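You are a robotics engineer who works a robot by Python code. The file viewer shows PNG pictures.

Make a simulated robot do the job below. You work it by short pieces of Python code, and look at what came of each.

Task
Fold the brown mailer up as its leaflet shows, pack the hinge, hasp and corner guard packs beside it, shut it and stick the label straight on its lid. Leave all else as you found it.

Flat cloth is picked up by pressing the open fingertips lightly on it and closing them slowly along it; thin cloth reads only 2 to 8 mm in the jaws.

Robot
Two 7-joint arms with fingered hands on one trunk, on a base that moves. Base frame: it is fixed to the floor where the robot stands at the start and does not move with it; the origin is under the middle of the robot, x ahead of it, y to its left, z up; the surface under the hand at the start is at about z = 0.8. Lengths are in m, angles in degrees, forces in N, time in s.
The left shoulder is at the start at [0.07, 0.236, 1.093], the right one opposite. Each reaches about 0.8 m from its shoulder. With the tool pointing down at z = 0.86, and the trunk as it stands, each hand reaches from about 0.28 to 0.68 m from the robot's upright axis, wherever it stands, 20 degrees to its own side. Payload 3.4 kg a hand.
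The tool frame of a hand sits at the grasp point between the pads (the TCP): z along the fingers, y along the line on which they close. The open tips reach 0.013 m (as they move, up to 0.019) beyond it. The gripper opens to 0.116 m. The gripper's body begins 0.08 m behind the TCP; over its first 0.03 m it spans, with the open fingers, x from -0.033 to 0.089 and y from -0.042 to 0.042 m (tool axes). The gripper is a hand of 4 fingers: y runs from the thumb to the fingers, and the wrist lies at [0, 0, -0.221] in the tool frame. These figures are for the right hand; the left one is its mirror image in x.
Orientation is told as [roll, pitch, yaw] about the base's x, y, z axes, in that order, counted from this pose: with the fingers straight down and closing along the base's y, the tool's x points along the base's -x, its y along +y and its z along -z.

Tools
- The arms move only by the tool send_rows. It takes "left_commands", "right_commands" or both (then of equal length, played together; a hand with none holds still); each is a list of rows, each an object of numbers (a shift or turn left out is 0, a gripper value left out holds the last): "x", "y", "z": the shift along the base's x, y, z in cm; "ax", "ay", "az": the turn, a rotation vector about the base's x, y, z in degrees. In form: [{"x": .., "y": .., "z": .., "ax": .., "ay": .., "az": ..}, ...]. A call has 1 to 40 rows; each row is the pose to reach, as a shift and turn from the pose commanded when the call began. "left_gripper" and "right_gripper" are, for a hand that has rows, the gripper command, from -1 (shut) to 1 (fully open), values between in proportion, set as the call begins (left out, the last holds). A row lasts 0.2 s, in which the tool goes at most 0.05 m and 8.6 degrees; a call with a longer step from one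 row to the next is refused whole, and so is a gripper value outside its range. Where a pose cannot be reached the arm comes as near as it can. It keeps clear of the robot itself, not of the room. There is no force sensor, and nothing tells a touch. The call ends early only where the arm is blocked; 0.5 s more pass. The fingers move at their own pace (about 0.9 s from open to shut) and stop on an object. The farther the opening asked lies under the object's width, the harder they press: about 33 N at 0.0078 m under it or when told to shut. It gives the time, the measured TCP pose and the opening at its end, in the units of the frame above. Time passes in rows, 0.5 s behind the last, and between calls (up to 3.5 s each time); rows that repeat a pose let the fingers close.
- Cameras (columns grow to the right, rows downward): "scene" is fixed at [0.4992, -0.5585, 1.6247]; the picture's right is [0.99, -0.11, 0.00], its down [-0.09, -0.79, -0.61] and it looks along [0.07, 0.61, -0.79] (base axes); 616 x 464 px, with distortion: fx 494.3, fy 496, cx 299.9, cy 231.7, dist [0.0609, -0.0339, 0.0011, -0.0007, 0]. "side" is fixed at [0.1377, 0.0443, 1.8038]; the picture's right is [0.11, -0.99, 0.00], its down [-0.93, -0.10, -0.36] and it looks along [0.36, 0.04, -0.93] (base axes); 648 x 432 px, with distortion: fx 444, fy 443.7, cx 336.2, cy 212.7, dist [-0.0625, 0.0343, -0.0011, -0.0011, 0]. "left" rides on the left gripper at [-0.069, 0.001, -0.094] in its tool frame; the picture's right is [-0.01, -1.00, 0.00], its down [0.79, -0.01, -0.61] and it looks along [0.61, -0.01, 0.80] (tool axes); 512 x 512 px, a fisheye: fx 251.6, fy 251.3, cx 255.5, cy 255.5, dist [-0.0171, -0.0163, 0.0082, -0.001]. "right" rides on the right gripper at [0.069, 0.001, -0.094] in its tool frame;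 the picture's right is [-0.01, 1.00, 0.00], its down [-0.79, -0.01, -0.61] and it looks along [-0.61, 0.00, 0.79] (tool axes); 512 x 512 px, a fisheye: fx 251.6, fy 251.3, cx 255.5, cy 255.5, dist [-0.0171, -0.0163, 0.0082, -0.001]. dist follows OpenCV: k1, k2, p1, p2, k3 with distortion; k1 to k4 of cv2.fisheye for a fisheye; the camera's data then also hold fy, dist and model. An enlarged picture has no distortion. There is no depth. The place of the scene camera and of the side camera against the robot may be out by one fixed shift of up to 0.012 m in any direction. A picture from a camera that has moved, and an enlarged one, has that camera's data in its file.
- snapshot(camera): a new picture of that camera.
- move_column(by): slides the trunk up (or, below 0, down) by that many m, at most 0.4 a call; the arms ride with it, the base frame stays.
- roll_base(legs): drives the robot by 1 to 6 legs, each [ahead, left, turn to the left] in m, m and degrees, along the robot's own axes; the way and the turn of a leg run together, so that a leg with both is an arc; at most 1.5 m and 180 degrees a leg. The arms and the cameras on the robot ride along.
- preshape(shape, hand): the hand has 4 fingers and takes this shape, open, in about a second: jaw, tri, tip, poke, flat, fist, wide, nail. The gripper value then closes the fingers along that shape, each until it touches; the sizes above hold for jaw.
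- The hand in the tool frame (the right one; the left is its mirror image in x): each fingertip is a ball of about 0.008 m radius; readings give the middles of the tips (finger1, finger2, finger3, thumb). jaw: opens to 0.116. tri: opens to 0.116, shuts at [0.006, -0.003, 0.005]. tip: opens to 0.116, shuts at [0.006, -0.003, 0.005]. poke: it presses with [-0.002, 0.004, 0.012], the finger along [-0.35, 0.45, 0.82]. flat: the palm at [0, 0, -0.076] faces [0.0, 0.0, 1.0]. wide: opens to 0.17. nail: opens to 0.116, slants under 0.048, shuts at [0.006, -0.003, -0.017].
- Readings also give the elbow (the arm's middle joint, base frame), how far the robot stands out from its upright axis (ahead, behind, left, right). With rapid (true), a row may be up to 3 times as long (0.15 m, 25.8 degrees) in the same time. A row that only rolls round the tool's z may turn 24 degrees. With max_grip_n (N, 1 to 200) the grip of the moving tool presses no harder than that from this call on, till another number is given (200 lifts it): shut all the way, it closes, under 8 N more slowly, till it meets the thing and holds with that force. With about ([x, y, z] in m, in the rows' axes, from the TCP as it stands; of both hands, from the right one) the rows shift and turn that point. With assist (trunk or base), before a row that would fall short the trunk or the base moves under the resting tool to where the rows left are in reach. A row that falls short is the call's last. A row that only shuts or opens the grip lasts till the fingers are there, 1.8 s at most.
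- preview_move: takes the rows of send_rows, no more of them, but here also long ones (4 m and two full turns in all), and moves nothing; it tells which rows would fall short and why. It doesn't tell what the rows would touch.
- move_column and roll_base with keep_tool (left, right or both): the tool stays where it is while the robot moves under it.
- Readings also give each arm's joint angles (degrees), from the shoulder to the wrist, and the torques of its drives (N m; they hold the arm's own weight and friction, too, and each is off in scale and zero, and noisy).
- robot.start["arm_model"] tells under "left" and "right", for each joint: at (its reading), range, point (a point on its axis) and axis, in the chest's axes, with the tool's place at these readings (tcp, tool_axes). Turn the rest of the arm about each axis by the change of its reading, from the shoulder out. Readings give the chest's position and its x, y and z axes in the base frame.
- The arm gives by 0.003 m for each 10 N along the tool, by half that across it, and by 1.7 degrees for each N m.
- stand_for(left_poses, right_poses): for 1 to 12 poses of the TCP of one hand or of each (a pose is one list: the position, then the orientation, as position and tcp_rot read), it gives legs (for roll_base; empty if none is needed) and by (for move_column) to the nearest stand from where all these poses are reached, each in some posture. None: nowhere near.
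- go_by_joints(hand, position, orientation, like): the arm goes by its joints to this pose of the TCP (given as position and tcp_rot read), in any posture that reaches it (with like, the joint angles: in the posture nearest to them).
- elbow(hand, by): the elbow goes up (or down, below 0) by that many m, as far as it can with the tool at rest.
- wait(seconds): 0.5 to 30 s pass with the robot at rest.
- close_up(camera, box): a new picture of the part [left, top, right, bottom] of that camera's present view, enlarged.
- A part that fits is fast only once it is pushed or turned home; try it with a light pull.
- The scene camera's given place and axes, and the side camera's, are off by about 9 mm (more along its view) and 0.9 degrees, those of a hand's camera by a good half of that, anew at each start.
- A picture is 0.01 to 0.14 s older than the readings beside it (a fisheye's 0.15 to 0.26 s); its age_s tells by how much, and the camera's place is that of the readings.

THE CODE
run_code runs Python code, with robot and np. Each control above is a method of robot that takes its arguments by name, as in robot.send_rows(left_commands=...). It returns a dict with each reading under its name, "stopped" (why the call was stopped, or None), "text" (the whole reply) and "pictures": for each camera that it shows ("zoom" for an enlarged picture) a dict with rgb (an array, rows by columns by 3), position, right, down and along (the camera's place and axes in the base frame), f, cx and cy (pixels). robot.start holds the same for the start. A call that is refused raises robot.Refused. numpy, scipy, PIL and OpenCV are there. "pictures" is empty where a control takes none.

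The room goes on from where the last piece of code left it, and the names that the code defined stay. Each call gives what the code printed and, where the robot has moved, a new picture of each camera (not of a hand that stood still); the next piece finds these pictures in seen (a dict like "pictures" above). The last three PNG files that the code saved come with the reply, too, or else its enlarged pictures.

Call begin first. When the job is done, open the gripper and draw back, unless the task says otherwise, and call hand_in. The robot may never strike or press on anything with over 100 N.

Request:
begin()

```text
The code runs in /workdir/runs/start0.
time_s: 0.0
left_position: [0.2696, 0.3901, 0.944]
left_tcp_rot: [-0.1, 0.1, 0.0]
left_finger_gap: 0.1159
left_shape: jaw
left_fingertips: [[-0.0194, 0.066, 0.0053], [0.0185, 0.0658, 0.0052], [0.0188, -0.0658, 0.0045], [-0.0188, -0.0662, 0.005]]
left_joint angles: [-48.5, 67.5, 72.5, 138.3, 96.3, -115.3, 119.6]
left_joint torques: [2.61, 5.83, 4.49, -0.29, -0.03, 0.01, -0.02]
left_elbow: [0.0142, 0.4982, 1.0349]
right_position: [0.4108, 0.004, 0.9771]
right_tcp_rot: [-0.1, 0.1, -0.1]
right_finger_gap: 0.1161
right_shape: jaw
right_fingertips: [[0.02, 0.066, 0.0054], [-0.0193, 0.0668, 0.0049], [-0.0183, -0.0656, 0.0054], [0.019, -0.066, 0.0053]]
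right_joint angles: [83.3, 11.9, -64.1, 96.3, -94.4, 115.0, 172.0]
right_joint torques: [10.51, -0.92, 5.8, 2.31, -0.23, 0.26, 0.25]
right_elbow: [0.3411, -0.2675, 1.0752]
trunk travel left (down, up): [-0.6, 0.34]
robot x, y, heading: [-0.0005, 0.0021, 0.2]
stands out: [0.452, 0.263, 0.567, 0.33]
chest position: [0.0021, 0.0015, 1.0932]
chest axes: [[1.0, 0.0, -0.0019], [0.0, 1.0, -0.0015], [0.0019, 0.0015, 1.0]]
at 0 s; pictures: scene, right, left, side
```

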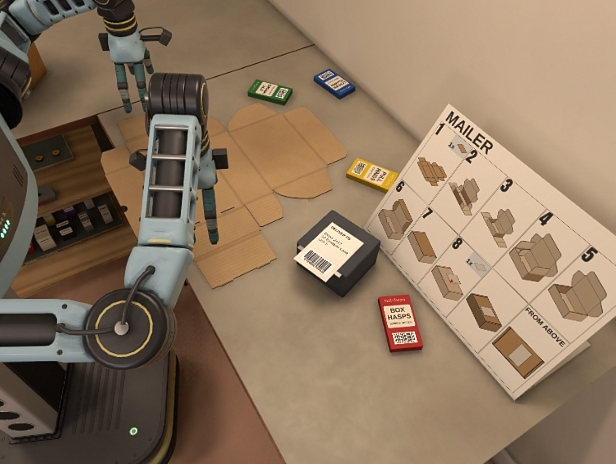

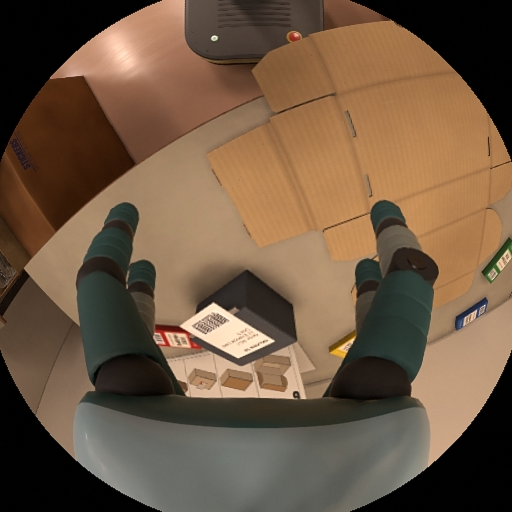

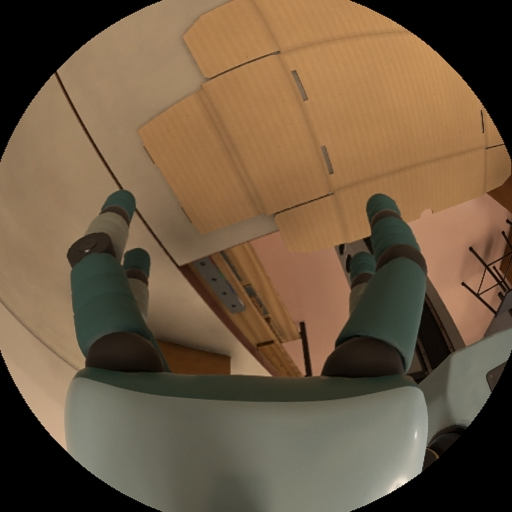

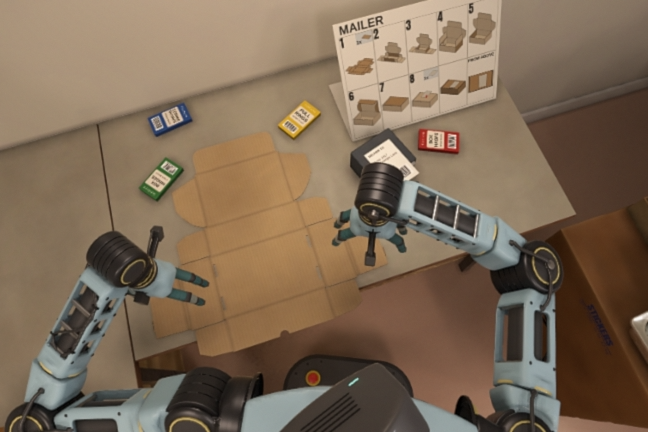

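```python
import cv2, os
from PIL import Image
def save(p,name): 
    Image.fromarray(p['rgb'] if isinstance(p,dict) else p).save(name)
print(robot.start.keys())
r=robot.close_up(camera='scene',box=[360,90,616,410]); save(r['pictures']['zoom'],'a.png')
print(r['pictures']['zoom']['rgb'].shape, r['text'])
r=robot.close_up(camera='side',box=[325,0,510,145]); save(r['pictures']['zoom'],'b.png')
r=robot.close_up(camera='side',box=[120,90,420,370]); save(r['pictures']['zoom'],'c.png')
print(robot.start['arm_model'])
```

```text
dict_keys(['stopped', 'text', 'time_s', 'left_position', 'left_tcp_rot', 'left_finger_gap', 'left_shape', 'left_fingertips', 'left_joint angles', 'left_joint torques', 'left_elbow', 'right_position', 'right_tcp_rot', 'right_finger_gap', 'right_shape', 'right_fingertips', 'right_joint angles', 'right_joint torques', 'right_elbow', 'trunk travel left (down, up)', 'robot x, y, heading', 'stands out', 'chest position', 'chest axes', 'pictures', 'arm_model'])
(462, 616, 3) 1.46 times; it has an f, cx and cy of its own
{'left': {'at': [-48.53, 67.55, 72.54, 138.25, 96.33, -115.29, 119.63], 'range': [[-66.0, 170.0], [-23.0, 147.0], [-147.0, 147.0], [2.0, 144.0], [-164.0, 164.0], [-115.0, 115.0], [-172.0, 172.0]], 'point': [[0.0679, 0.1676, 0.0005], [0.0679, 0.2345, 0.0006], [0.0445, 0.3104, -0.0201], [0.0144, 0.4978, -0.0581], [0.1035, 0.4798, -0.0135], [0.2655, 0.3874, 0.0749], [0.2656, 0.3874, 0.0199]], 'axis': [[0.0, -1.0, -0.0015], [0.6637, 0.0011, -0.748], [0.2857, -0.9245, 0.2522], [0.4257, -0.1133, -0.8978], [-0.7848, 0.4476, -0.4286], [-0.4945, -0.8692, -0.0021], [-0.0023, -0.001, 1.0]], 'slides': [False, False, False, False, False, False, False], 'tcp': [0.266, 0.3876, -0.1465], 'tool_axes': [[-1.0, 0.0002, -0.0023], [0.0002, 1.0, 0.001], [0.0023, 0.001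, -1.0]]}, 'right': {'at': [83.26, 11.86, -64.09, 96.34, -94.39, 114.96, 171.98], 'range': [[-66.0, 170.0], [-23.0, 147.0], [-147.0, 147.0], [2.0, 144.0], [-164.0, 164.0], [-115.0, 115.0], [-172.0, 172.0]], 'point': [[0.0679, -0.1708, 0.0], [0.0679, -0.2377, -0.0001], [0.1477, -0.2545, -0.0094], [0.3405, -0.2686, -0.0192], [0.3811, -0.1846, 0.02], [0.4069, 0.0005, 0.1075], [0.4071, 0.0006, 0.0525]], 'axis': [[0.0, -1.0, -0.0015], [-0.1154, 0.0014, -0.9933], [0.9721, -0.2054, -0.1132], [0.0146, -0.429, 0.9032], [0.1252, 0.897, 0.424], [-0.9902, 0.1395, -0.0025], [0.0028, 0.0019, -1.0]], 'slides': [False, False, False, False, False, False, False], 'tcp': [0.4076, 0.0009, -0.1139], 'tool_axes': [[-1.0, 0.0, -0.0028], [0.0, 1.0, 0.0019], [0.0028, 0.0019, -1.0]]}}
at 0 s; pictures: a.png, b.png, c.png
```

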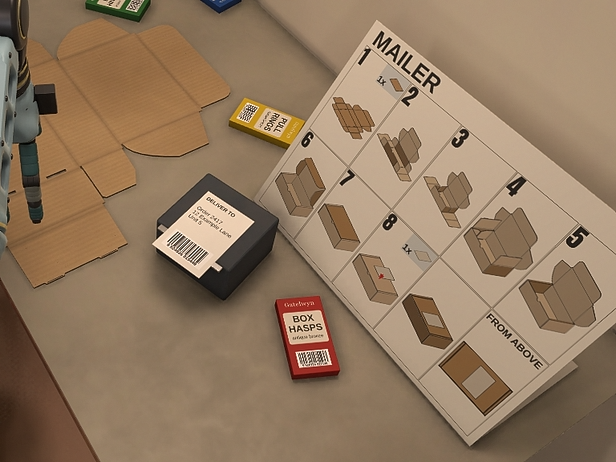

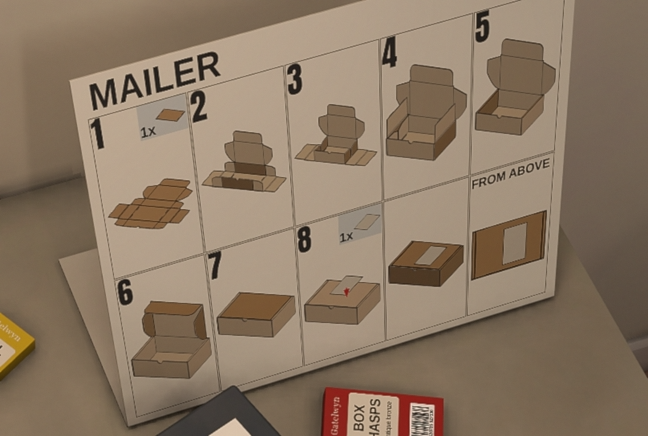

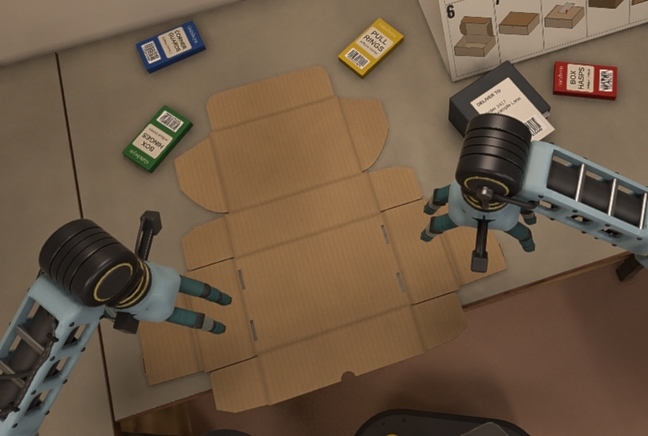

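```python
def zoom(cam,box,name=None):
    r=robot.close_up(camera=cam,box=box); p=r['pictures']['zoom']
    if name: save(p,name)
    return p
a=zoom('side',[338,20,418,74]);b=zoom('side',[395,10,475,64]);c=zoom('side',[435,0,515,54]); d=zoom('side',[345,80,425,134])
save(np.vstack([np.hstack([a['rgb'],b['rgb']]),np.hstack([c['rgb'],d['rgb']])]),'a.png')
a=zoom('scene',[410,130,510,215]);b=zoom('scene',[470,190,570,290]);c=zoom('scene',[520,230,616,330]); d=zoom('scene',[370,180,470,290])
print([x['rgb'].shape for x in (a,b,c,d)])
save(np.vstack([np.hstack([a['rgb'],b['rgb']]),np.hstack([c['rgb'],d['rgb']])]),'b.png')
a=zoom('scene',[420,255,510,340]);b=zoom('scene',[470,300,570,390]);c=zoom('side',[395,60,475,114]); d=zoom('side',[435,50,515,104])
save(np.vstack([np.hstack([a['rgb'][:432],b['rgb'][:432]]),np.hstack([c['rgb'][:,:616],d['rgb'][:,:616]])]),'c.png')
```

```text
[(462, 616, 3), (462, 616, 3), (462, 616, 3), (462, 616, 3)]
at 0 s; pictures: a.png, b.png, c.png
```

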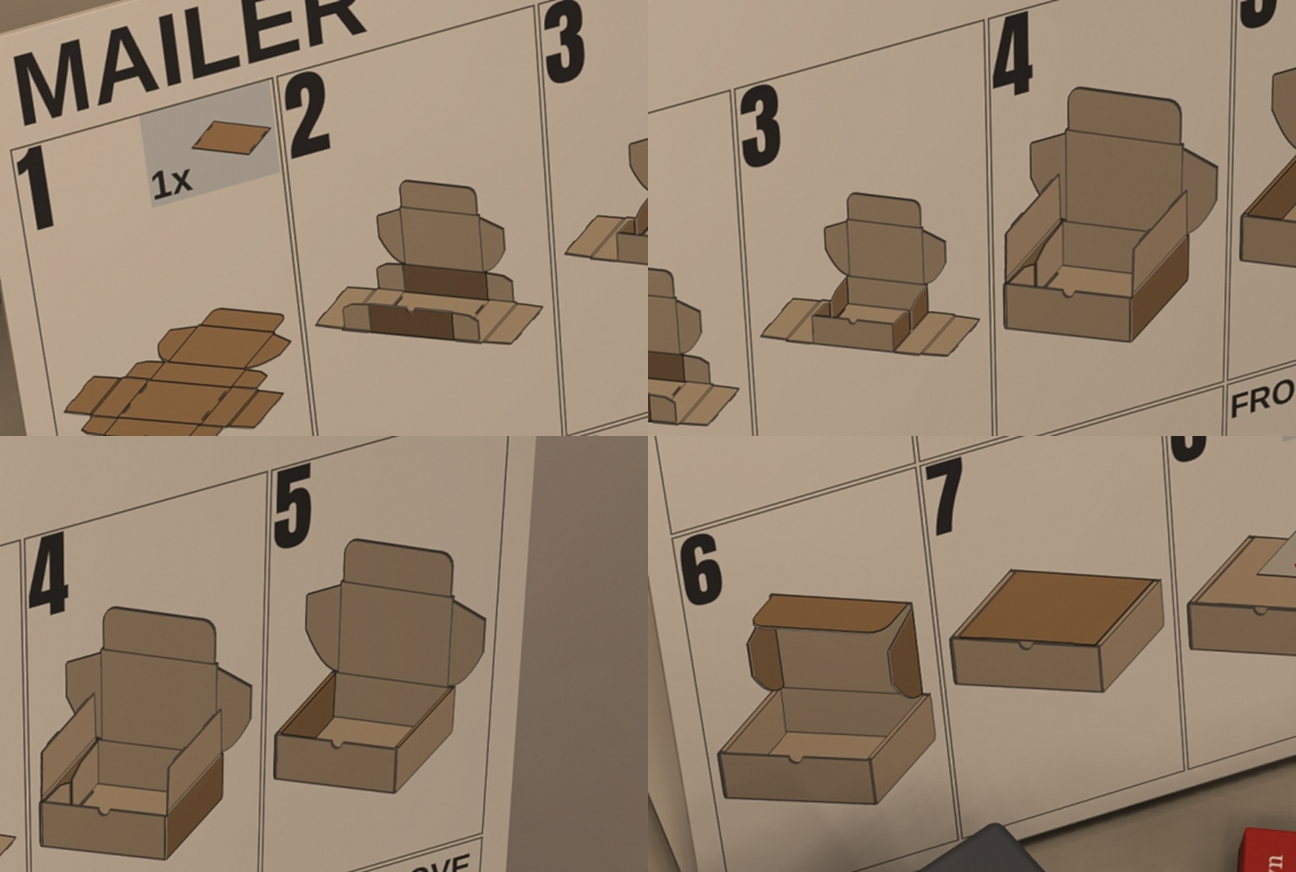

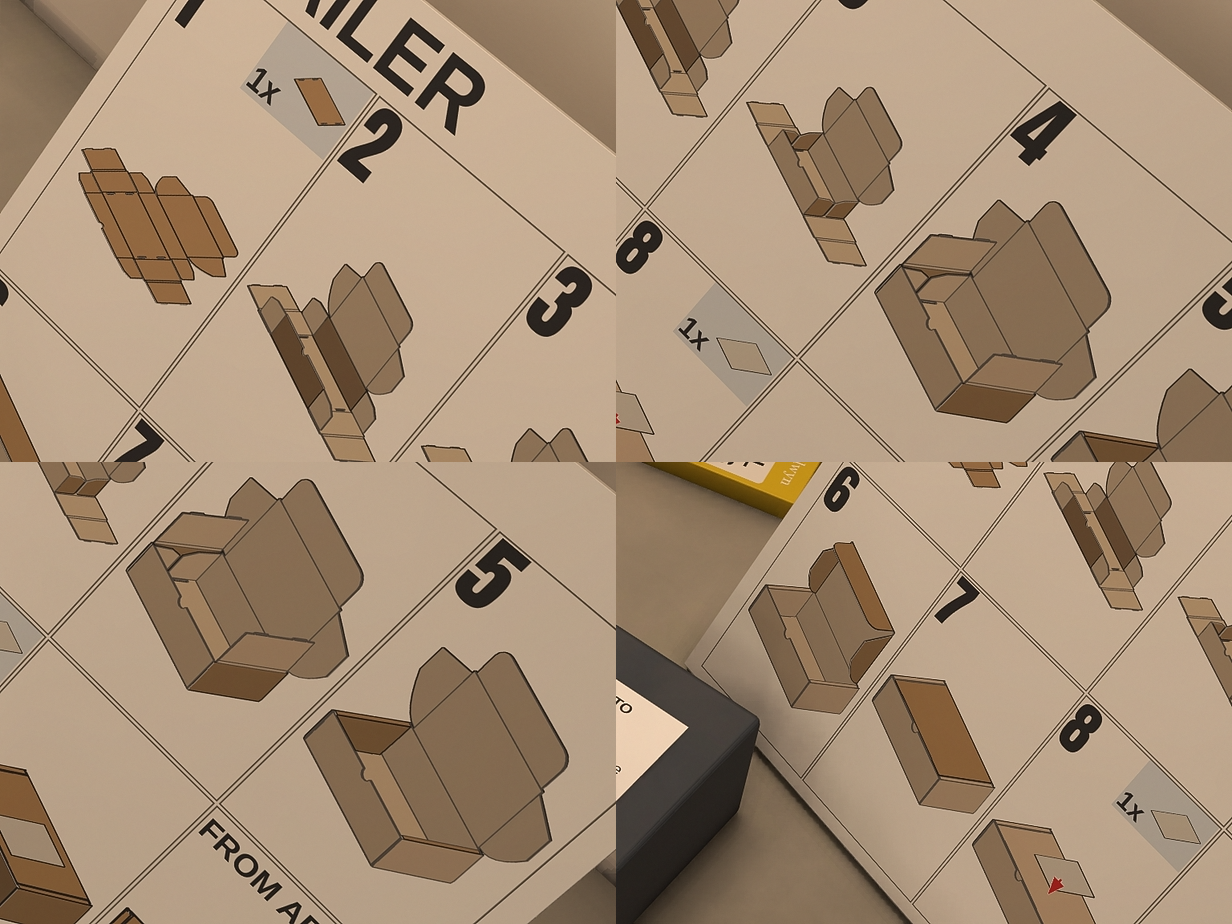

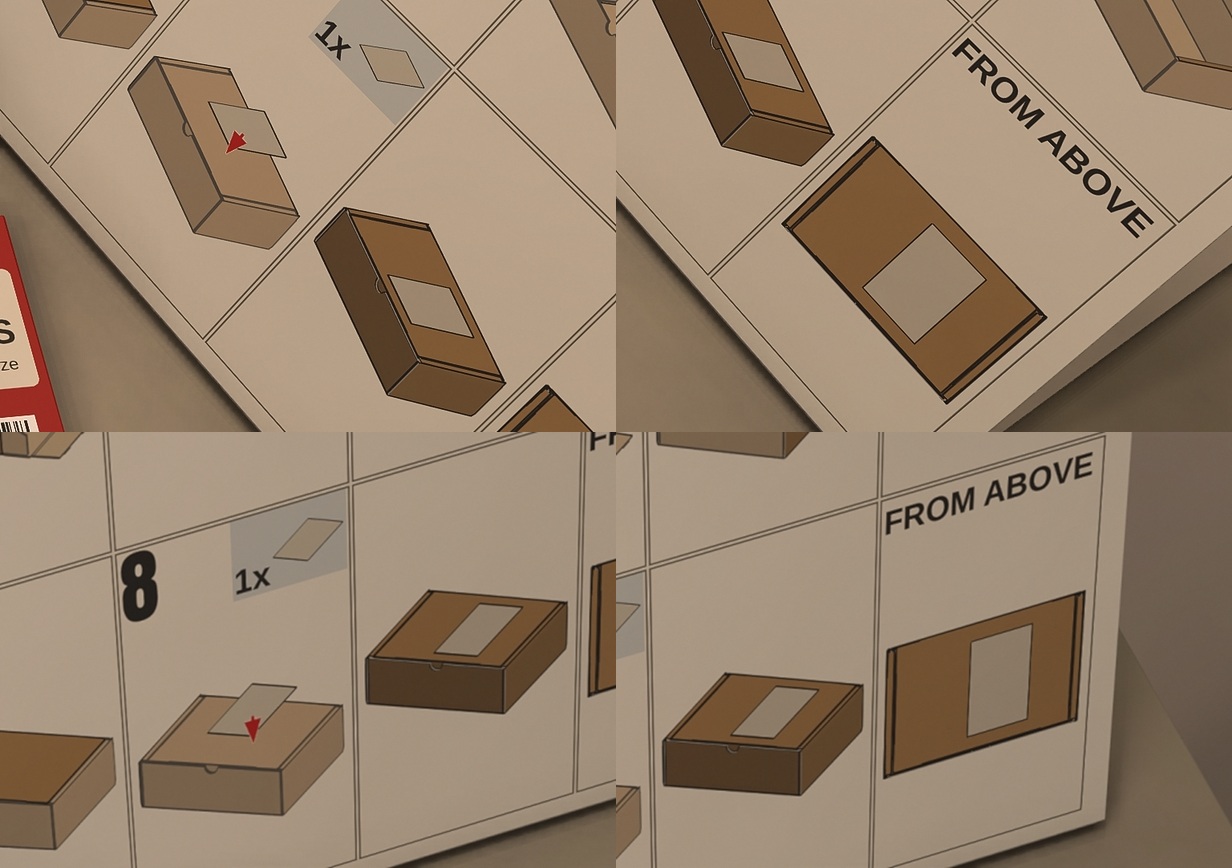

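```python
for k,p in robot.start['pictures'].items():
    print(k,{a:(b if a!='rgb' else b.shape) for a,b in p.items()})
print({a:(b if a!='rgb' else b.shape) for a,b in d.items()})
print([m for m in dir(robot) if not m.startswith('_')])
```

```text
scene {'position': array([ 0.4992, -0.5585,  1.6247]), 'right': array([ 0.9941, -0.1082,  0.    ]), 'down': array([-0.0856, -0.7867, -0.6114]), 'along': array([ 0.0661,  0.6078, -0.7913]), 'f': 494.3, 'cx': 299.9, 'cy': 231.7, 'fy': 496.0, 'dist': array([ 0.0609, -0.0339,  0.0011, -0.0007,  0.    ]), 'model': 'radial', 'age_s': 0.122, 'rgb': (464, 616, 3)}
right {'position': array([0.3422, 0.0054, 1.0724]), 'right': array([ 9.4e-03,  1.0e+00, -9.0e-04]), 'down': array([ 0.7955, -0.0069,  0.6061]), 'along': array([ 0.606 , -0.0064, -0.7955]), 'f': 251.6, 'cx': 255.5, 'cy': 255.5, 'fy': 251.3, 'dist': array([-0.0171, -0.0163,  0.0082, -0.001 ]), 'model': 'fisheye', 'age_s': 0.222, 'rgb': (512, 512, 3)}
left {'position': array([0.3389, 0.3912, 1.0393]), 'right': array([ 0.0089, -1.    ,  0.0026]), 'down': array([-0.7933, -0.0055,  0.6088]), 'along': array([-0.6087, -0.0074, -0.7934]), 'f': 251.6, 'cx': 255.5, 'cy': 255.5, 'fy': 251.3, 'dist': array([-0.0171, -0.0163,  0.0082, -0.001 ]), 'model': 'fisheye', 'age_s': 0.217, 'rgb': (512, 512, 3)}
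side {'position': array([0.1377, 0.0443, 1.8038]), 'right': array([ 0.1095, -0.994 ,  0.    ]), 'down': array([-0.9277, -0.1022, -0.3592]), 'along': array([ 0.357 ,  0.0393, -0.9333]), 'f': 444.0, 'cx': 336.2, 'cy': 212.7, 'fy': 443.7, 'dist': array([-0.0625,  0.0343, -0.0011, -0.0011,  0.    ]), 'model': 'radial', 'age_s': 0.109, 'rgb': (432, 648, 3)}
{'position': array([0.1377, 0.0443, 1.8038]), 'right': array([ 0.1095, -0.994 ,  0.    ]), 'down': array([-0.9277, -0.1022, -0.3592]), 'along': array([ 0.357 ,  0.0393, -0.9333]), 'f': 3465.8, 'cx': -774.2, 'cy': 1290.6, 'age_s': 0.109, 'rgb': (436, 648, 3)}
['Refused', 'start']
at 0 s; pictures: none, as the robot has not moved
```

```python
from scipy.spatial.transform import Rotation as Rot, Slerp
from PIL import ImageDraw
np.set_printoptions(precision=4,suppress=True,linewidth=160)
CORR={}  # camera -> (dpos, dRot) corrections
def camRT(p):
    R=np.array([p['right'],p['down'],p['along']],float); 
    u,s,vt=np.linalg.svd(R); R=u@vt
    return R,np.array(p['position'],float)
def proj(p,X):
    X=np.atleast_2d(np.array(X,float)); R,t=camRT(p); Xc=(X-t)@R.T
    fy=p.get('fy',p['f']); m=p.get('model',None); D=p.get('dist',None)
    if m=='fisheye':
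        r=np.hypot(Xc[:,0],Xc[:,1]); th=np.arctan2(r,Xc[:,2]); thd=th*(1+D[0]*th**2+D[1]*th**4+D[2]*th**6+D[3]*th**8)
        x=Xc[:,0]/np.maximum(r,1e-9)*thd; y=Xc[:,1]/np.maximum(r,1e-9)*thd
    else:
        x=Xc[:,0]/Xc[:,2]; y=Xc[:,1]/Xc[:,2]
        if D is not None:
            r2=x*x+y*y; k=1+D[0]*r2+D[1]*r2**2+D[4]*r2**3
            x,y=x*k+2*D[2]*x*y+D[3]*(r2+2*x*x), y*k+D[2]*(r2+2*y*y)+2*D[3]*x*y
    return np.stack([p['f']*x+p['cx'],fy*y+p['cy']],1)
def ray(p,uv):
    R,t=camRT(p); fy=p.get('fy',p['f']); m=p.get('model',None); D=p.get('dist',None)
    x=(uv[0]-p['cx'])/p['f']; y=(uv[1]-p['cy'])/fy
    if m=='fisheye':
        thd=np.hypot(x,y); th=thd
        for i in range(30): th=thd/(1+D[0]*th**2+D[1]*th**4+D[2]*th**6+D[3]*th**8)
        d=np.array([x/max(thd,1e-9)*np.sin(th),y/max(thd,1e-9)*np.sin(th),np.cos(th)])
    else:
        if D is not None:
            q=cv2.undistortPoints(np.array([[[x,y]]],float),np.eye(3),np.array(D,float))[0,0]; x,y=q
        d=np.array([x,y,1.]); d/=np.linalg.norm(d)
    return t,R.T@d
def onz(p,uv,z):
    o,d=ray(p,uv); return o+d*(z-o[2])/d[2]
def tri(*obs):
    A=np.zeros((3,3)); b=np.zeros(3); rs=[]
    for p,uv in obs:
        o,d=ray(p,uv); M=np.eye(3)-np.outer(d,d); A+=M; b+=M@o; rs.append((o,M))
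    X=np.linalg.solve(A,b)
    return X,[round(float(np.linalg.norm(M@(X-o))),4) for o,M in rs]
R0=np.diag([-1.,1,-1])
def rpy2R(r): return Rot.from_euler('xyz',r,degrees=True).as_matrix()@R0
def R2rpy(R): return Rot.from_matrix(R@R0.T).as_euler('xyz',degrees=True)
ST=dict(robot.start)
def upd(r):
    for k,v in r.items():
        if k not in('pictures',): ST[k]=v
    if r.get('stopped'): print('STOPPED:',r['stopped'])
    return r
def pose(h): return np.array(ST[h+'_position'],float),rpy2R(ST[h+'_tcp_rot'])
def ortho(p,c,size,z,yaw=0,res=0.0005,grid=0.05):
    # image: up = local x (yaw), left = local y
    W=int(size[1]/res);H=int(size[0]/res)
    ex=np.array([np.cos(np.radians(yaw)),np.sin(np.radians(yaw)),0]); ey=np.array([-ex[1],ex[0],0])
    jj,ii=np.meshgrid(np.arange(W),np.arange(H))
    a=(H/2-ii)*res; b=(W/2-jj)*res
    X=np.array([c[0],c[1],z])+a[...,None]*ex+b[...,None]*ey
    uv=proj(p,X.reshape(-1,3)).reshape(H,W,2).astype(np.float32)
    im=cv2.remap(p['rgb'],uv[...,0],uv[...,1],cv2.INTER_CUBIC)
    im=np.ascontiguousarray(im)
    if grid:
        for k in range(-20,21):
            i=int(round(H/2-k*grid/res)); j=int(round(W/2-k*grid/res))
            if 0<=i<H: 
                im[i,::6]=(0,255,255); cv2.putText(im,'%g'%round(k*grid*1000),(2,i-2),0,0.4,(0,255,255),1)
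            if 0<=j<W: 
                im[::6,j]=(0,255,255); cv2.putText(im,'%g'%round(k*grid*1000),(j+2,12),0,0.4,(0,255,255),1)
    return im
S=robot.start['pictures']
print(tri((S['scene'],(401,323)),(S['side'],(439,141))))
print(tri((S['scene'],(272.5,258)),(S['side'],(387,261))))
print(tri((S['scene'],(346,151)),(S['side'],(270,133))))
save(ortho(S['side'],(0.45,0.15),(0.6,0.9),0.8,res=0.0007),'a.png')
r=robot.preview_move(left_commands=[dict(x=5,y=10,z=15)],right_commands=[dict(x=-5,y=-25,z=15)]); print(r['text'])
```

```text
(array([ 0.7337, -0.1568,  0.8124]), [0.0075, 0.0075])
(array([ 0.4583, -0.027 ,  0.8246]), [0.0512, 0.0512])
(array([0.6996, 0.2726, 0.8353]), [0.0038, 0.0038])
left hand would fall short: row 1 (row 1: joint 1, 6 at its end (1 is at the shoulder); short by 0.132 m and 0.0 degrees; another posture of the arm reaches the last pose; with assist the robot looks for a place from which the rows are in reach)
left fingertips at the last pose, as now bent (base frame): [[0.338, 0.555, 1.09], [0.3, 0.555, 1.09], [0.3, 0.423, 1.09], [0.338, 0.423, 1.09]]
right fingertips at the last pose, as now bent (base frame): [[0.341, -0.181, 1.123], [0.379, -0.181, 1.123], [0.379, -0.313, 1.123], [0.341, -0.313, 1.123]]
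at 0 s; pictures: scene, side, a.png
```

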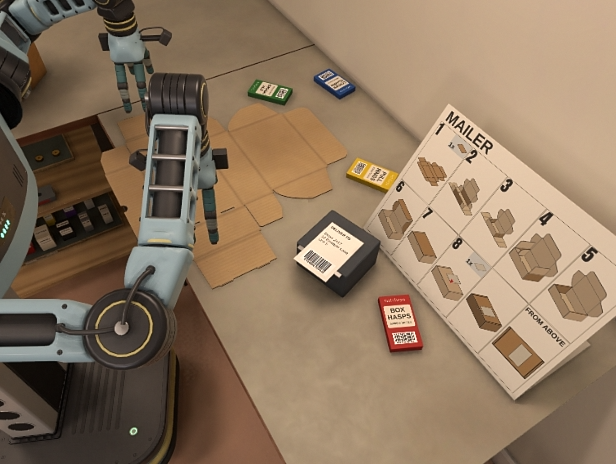

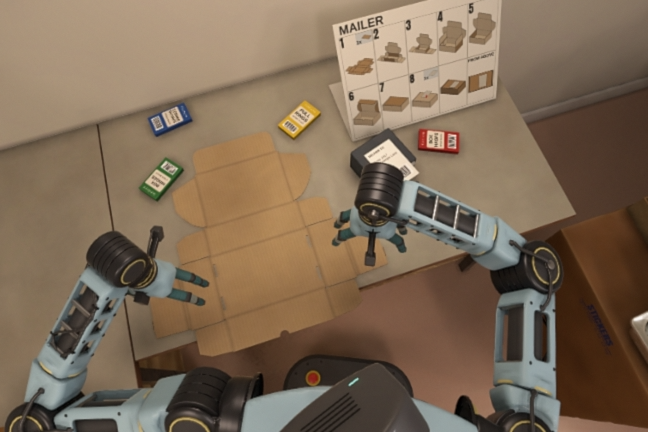

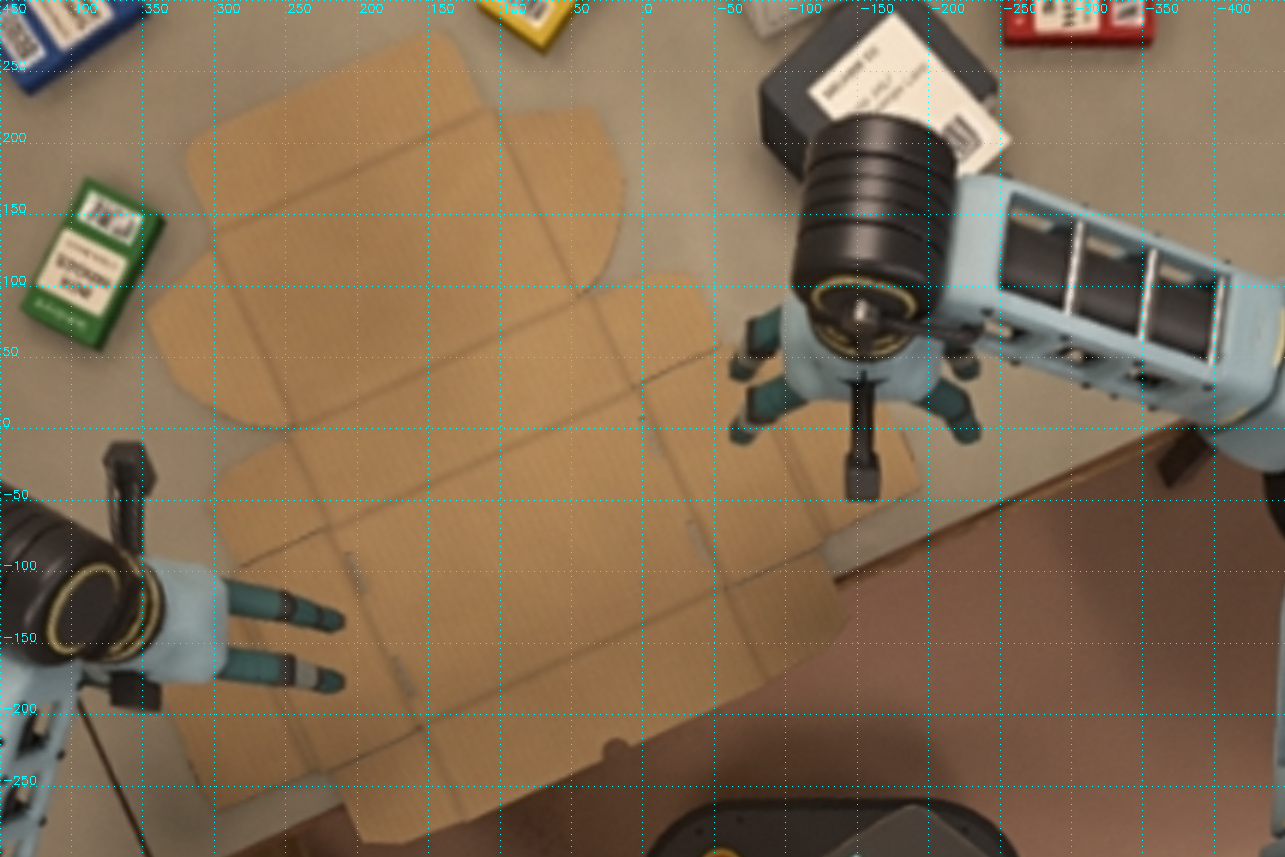

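```python
r=upd(robot.move_column(by=0.2)); print(r['text'])
```

```text
time_s: 3.2
left_position: [0.2691, 0.3915, 1.1442]
left_tcp_rot: [-0.2, 0.2, 0.0]
left_finger_gap: 0.1159
left_shape: jaw
left_fingertips: [[-0.0194, 0.066, 0.0053], [0.0185, 0.0658, 0.0052], [0.0188, -0.0658, 0.0045], [-0.0188, -0.0662, 0.005]]
left_joint angles: [-48.7, 67.7, 72.9, 138.1, 96.6, -115.4, 119.6]
left_joint torques: [3.05, 6.46, 4.82, 0.0, 0.05, -0.07, 0.02]
left_elbow: [0.0166, 0.5006, 1.2355]
right_position: [0.4124, 0.0034, 1.1773]
right_tcp_rot: [-0.1, 0.1, -0.1]
right_finger_gap: 0.1161
right_shape: jaw
right_fingertips: [[0.02, 0.066, 0.0054], [-0.0193, 0.0668, 0.0049], [-0.0183, -0.0656, 0.0054], [0.019, -0.066, 0.0053]]
right_joint angles: [83.5, 11.9, -64.2, 96.3, -94.1, 115.0, 172.0]
right_joint torques: [10.24, -0.46, 6.19, 2.84, -0.18, 0.36, 0.25]
right_elbow: [0.3413, -0.2681, 1.2712]
trunk travel left (down, up): [-0.8, 0.14]
robot x, y, heading: [-0.0005, 0.0021, 0.2]
stands out: [0.452, 0.263, 0.567, 0.33]
chest position: [0.0035, 0.0019, 1.2916]
chest axes: [[1.0, 0.0, -0.0021], [0.0, 1.0, -0.0015], [0.0021, 0.0015, 1.0]]
at 3 s; pictures: scene, right, left, side
```

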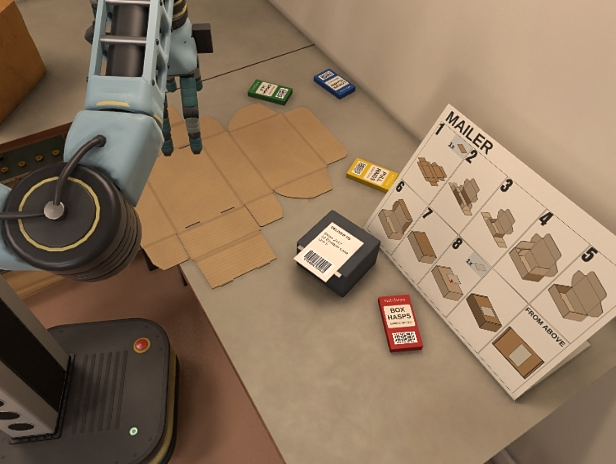

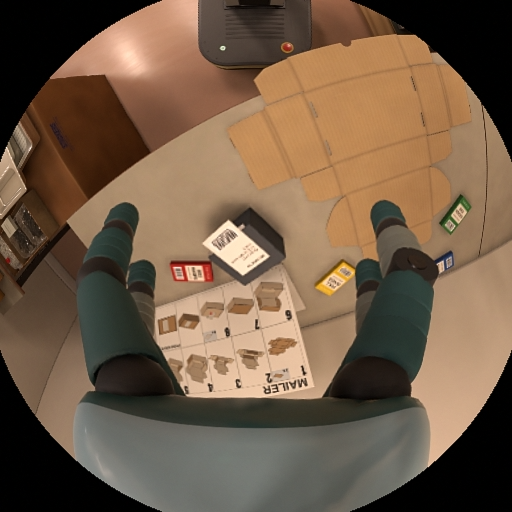

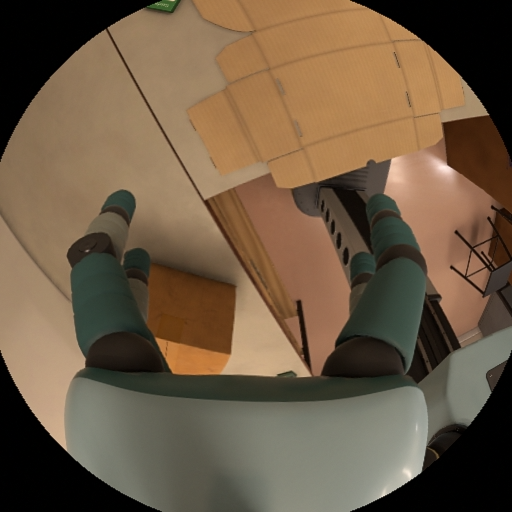

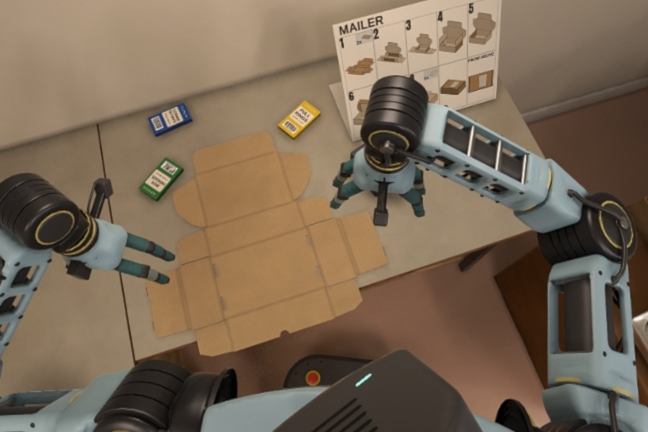

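```python
S1=dict(seen)
zs=zoom('side',[140,120,400,365]); zc=zoom('scene',[125,95,355,295],'b.png')
save(ortho(zs,(0.44,0.25),(0.6,0.62),0.8,yaw=24.5,res=0.0005),'a.png')
print(onz(S1['scene'],(45,68),0.8),onz(S1['scene'],(0,118),0.8), onz(S1['left'],(236,286),0.8), tri((S1['scene'],(45,68)),(S1['left'],(236,286))))
zr=zoom('right',[220,25,480,260],'c.png')
```

```text
[-0.0707  0.7187  0.8   ] [-0.1393  0.5133  0.8   ] [-0.0923  0.435   0.8   ] (array([0.0707, 0.4197, 0.9832]), [0.0125, 0.0125])
at 3 s; pictures: b.png, a.png, c.png
```

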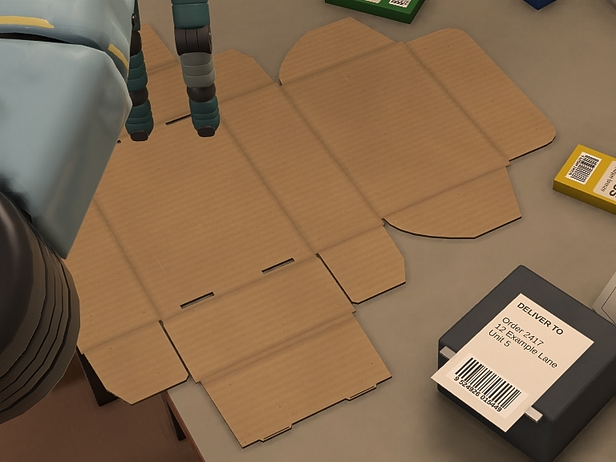

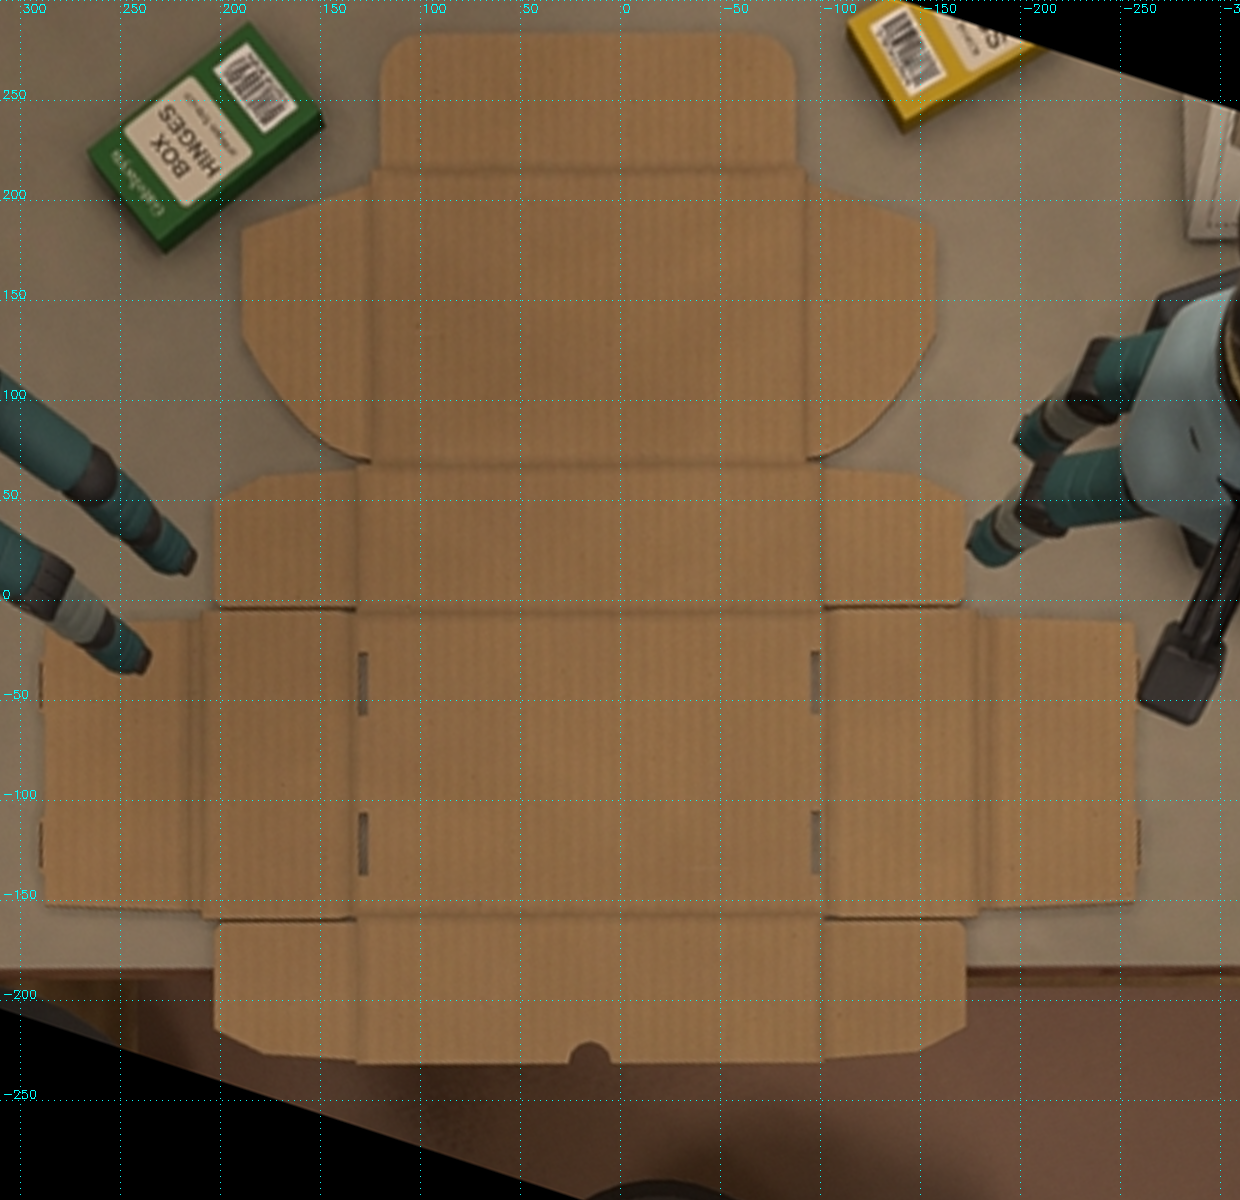

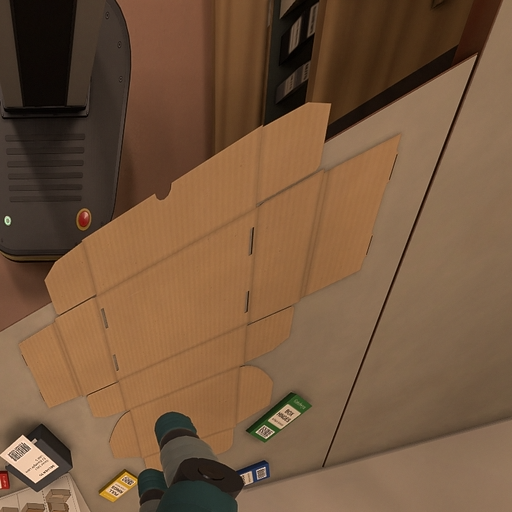

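```python
pl=S1['left']
b0=onz(pl,(236,286),0.8); o,dv=ray(pl,(230,354))
for z in (0.9,0.95,1.0,1.05): print(z,onz(pl,(230,354),z),b0, onz(pl,(150,265),0.8))
AM=robot.start['arm_model']
def fk(h,q,full=False):
    m=AM[h]; R=np.eye(3); t=np.zeros(3); pts=[];axs=[]
    for i in range(7):
        p=R@np.array(m['point'][i])+t; a=R@np.array(m['axis'][i]); a/=np.linalg.norm(a)
        pts.append(p);axs.append(a)
        Ri=Rot.from_rotvec(a*np.radians(q[i]-m['at'][i])).as_matrix()
        R=Ri@R; t=Ri@(t-p)+p
    P=R@np.array(m['tcp'])+t; Rt=R@np.array(m['tool_axes']).T
    return (P,Rt,np.array(pts),np.array(axs)) if full else (P,Rt)
def chest(): return np.array(ST['chest position']),np.array(ST['chest axes']).T
for h in('left','right'):
    P,Rt=fk(h,ST[h+'_joint angles']); c,C=chest(); print(C@P+c,pose(h)[0],R2rpy(C@Rt))
def ik(h,P,Rt,q0,cc=None,it=80,mid=0.0):
    c,C=cc if cc else chest(); Pc=C.T@(P-c); Rc=C.T@Rt
    rg=np.array(AM[h]['range']); q=np.clip(np.array(q0,float),rg[:,0],rg[:,1])
    for k in range(it):
        p,R,pts,axs=fk(h,q,True)
        e=np.r_[Pc-p,0.2*Rot.from_matrix(Rc@R.T).as_rotvec()]
        J=np.vstack([np.cross(axs,p-pts).T,0.2*axs.T])
        w=np.ones(7)
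        for rep in range(3):
            Jw=J*w; dq=Jw.T@np.linalg.solve(Jw@Jw.T+1e-4*np.eye(6),e)
            if mid and k<it-15:
                s=(q-rg.mean(1))/((rg[:,1]-rg[:,0])/2); g=-mid*s**7
                dq=dq+(np.eye(7)-np.linalg.pinv(J)@J)@g
            bad=((q<=rg[:,0]+1e-6)&(dq<0))|((q>=rg[:,1]-1e-6)&(dq>0))
            if not bad.any(): break
            w[bad]=0
        n=np.abs(dq).max(); 
        if n>0.3: dq*=0.3/n
        q=np.clip(q+np.degrees(dq),rg[:,0],rg[:,1])
        if not mid and np.linalg.norm(e)<2e-4: break
    p,R=fk(h,q); err=np.linalg.norm(np.r_[Pc-p,0.2*Rot.from_matrix(Rc@R.T).as_rotvec()])
    return q,err,np.minimum(q-rg[:,0],rg[:,1]-q).min()
def iks(h,P,Rt,cc=None,n=12):
    rg=np.array(AM[h]['range']); out=[]; rs=np.random.RandomState(0); c,C=cc if cc else chest()
    for k in range(n):
        q0=rg[:,0]+(rg[:,1]-rg[:,0])*rs.uniform(0.15,0.85,7)
        q,e,m=ik(h,P,Rt,q0,cc,mid=0.3)
        if e<0.002 and not any(np.abs(q-o[1]).max()<25 for o in out): out.append((round(m),q.round(),(C@fk(h,q,True)[2][3]+c).round(2)))
    return sorted(out,key=lambda o:-o[0])
cc=(np.array([0,0,1.29]),np.eye(3))
for yaw in (0,90,180,-90):
    print('yaw',yaw)
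    for o in iks('right',np.array([0.42,-0.1,0.82]),rpy2R([0,0,yaw]),cc): print('  ',o)
```

```text
0.9 [-0.2511  0.4539  0.9   ] [-0.0923  0.435   0.8   ] [-0.0284  0.643   0.8   ]
0.95 [-0.1639  0.4448  0.95  ] [-0.0923  0.435   0.8   ] [-0.0284  0.643   0.8   ]
1.0 [-0.0766  0.4357  1.    ] [-0.0923  0.435   0.8   ] [-0.0284  0.643   0.8   ]
1.05 [0.0106 0.4266 1.05  ] [-0.0923  0.435   0.8   ] [-0.0284  0.643   0.8   ]
[0.2691 0.3896 1.1451] [0.2691 0.3915 1.1442] [-0.0482  0.0588 -0.0443]
[0.4105 0.0022 1.1776] [0.4124 0.0034 1.1773] [-0.0923  0.0256  0.0388]
yaw 0
   (36, array([ 46.,  29., -78.,  89.,  52., -79., -30.]), array([ 0.25, -0.34,  1.12]))
   (23, array([  43.,   28.,  -75.,   89., -131.,   81.,  149.]), array([ 0.25, -0.34,  1.11]))
   (21, array([ 21.,  16., -44.,  89.,  26., -94., -48.]), array([ 0.18, -0.29,  1.05]))
   (1, array([  5., -22.,  -4.,  89., 158.,  95.,  94.]), array([ 0.12, -0.13,  1.04]))
yaw 90
   (44, array([  58.,   29.,  -95.,   89., -119.,   71.,   66.]), array([ 0.28, -0.35,  1.15]))
   (43, array([  57.,   29.,  -93.,   89.,   60.,  -72., -115.]), array([ 0.28, -0.35,  1.15]))
   (1, array([  5., -22.,  -4.,  89., 158.,  95.,   4.]), array([ 0.12, -0.13,  1.04]))
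yaw 180
   (44, array([  58.,   29.,  -95.,   89., -119.,   71.,  -24.]), array([ 0.28, -0.35,  1.16]))
   (21, array([ 47.,  29., -80.,  89.,  53., -78., 151.]), array([ 0.26, -0.34,  1.12]))
   (17, array([ 13.,   5., -30.,  89.,  11., -98., 120.]), array([ 0.15, -0.25,  1.03]))
yaw -90
   (46, array([  61.,   29.,  -98.,   89., -117.,   69., -113.]), array([ 0.29, -0.35,  1.16]))
   (42, array([ 54.,  29., -89.,  89.,  58., -73.,  64.]), array([ 0.27, -0.35,  1.14]))
   (20, array([ 19.,  14., -41.,  89.,  23., -95.,  39.]), array([ 0.18, -0.28,  1.04]))
at 3 s; pictures: none, as the robot has not moved
```

```python
r=upd(robot.roll_base(legs=[[0,0,24.2],[0,0.045,0]])); print(r['text'])
```

```text
time_s: 6.2
left_position: [0.0688, 0.5052, 1.1449]
left_tcp_rot: [-0.1, 0.1, 24.0]
left_finger_gap: 0.1159
left_shape: jaw
left_fingertips: [[-0.0194, 0.066, 0.0053], [0.0185, 0.0658, 0.0052], [0.0188, -0.0658, 0.0045], [-0.0188, -0.0662, 0.005]]
left_joint angles: [-48.6, 67.8, 72.9, 138.1, 96.8, -115.4, 119.8]
left_joint torques: [1.94, 5.51, 4.59, -0.64, -0.1, -0.06, -0.02]
left_elbow: [-0.2055, 0.5032, 1.2345]
right_position: [0.3569, 0.2103, 1.1784]
right_tcp_rot: [0.0, 0.2, 24.3]
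right_finger_gap: 0.1161
right_shape: jaw
right_fingertips: [[0.02, 0.066, 0.0054], [-0.0193, 0.0668, 0.0049], [-0.0183, -0.0656, 0.0054], [0.019, -0.066, 0.0053]]
right_joint angles: [83.6, 11.8, -64.1, 96.1, -94.1, 115.0, 172.0]
right_joint torques: [10.98, -1.26, 5.88, 2.01, -0.3, 0.24, 0.25]
right_elbow: [0.4041, -0.0627, 1.2769]
trunk travel left (down, up): [-0.798, 0.142]
robot x, y, heading: [-0.0195, 0.0444, 24.3]
stands out: [0.452, 0.263, 0.566, 0.331]
chest position: [-0.0164, 0.0412, 1.2929]
chest axes: [[0.9125, 0.4091, -0.002], [-0.4091, 0.9125, -0.0003], [0.0017, 0.0011, 1.0]]
at 6 s; pictures: scene, right, left, side
```

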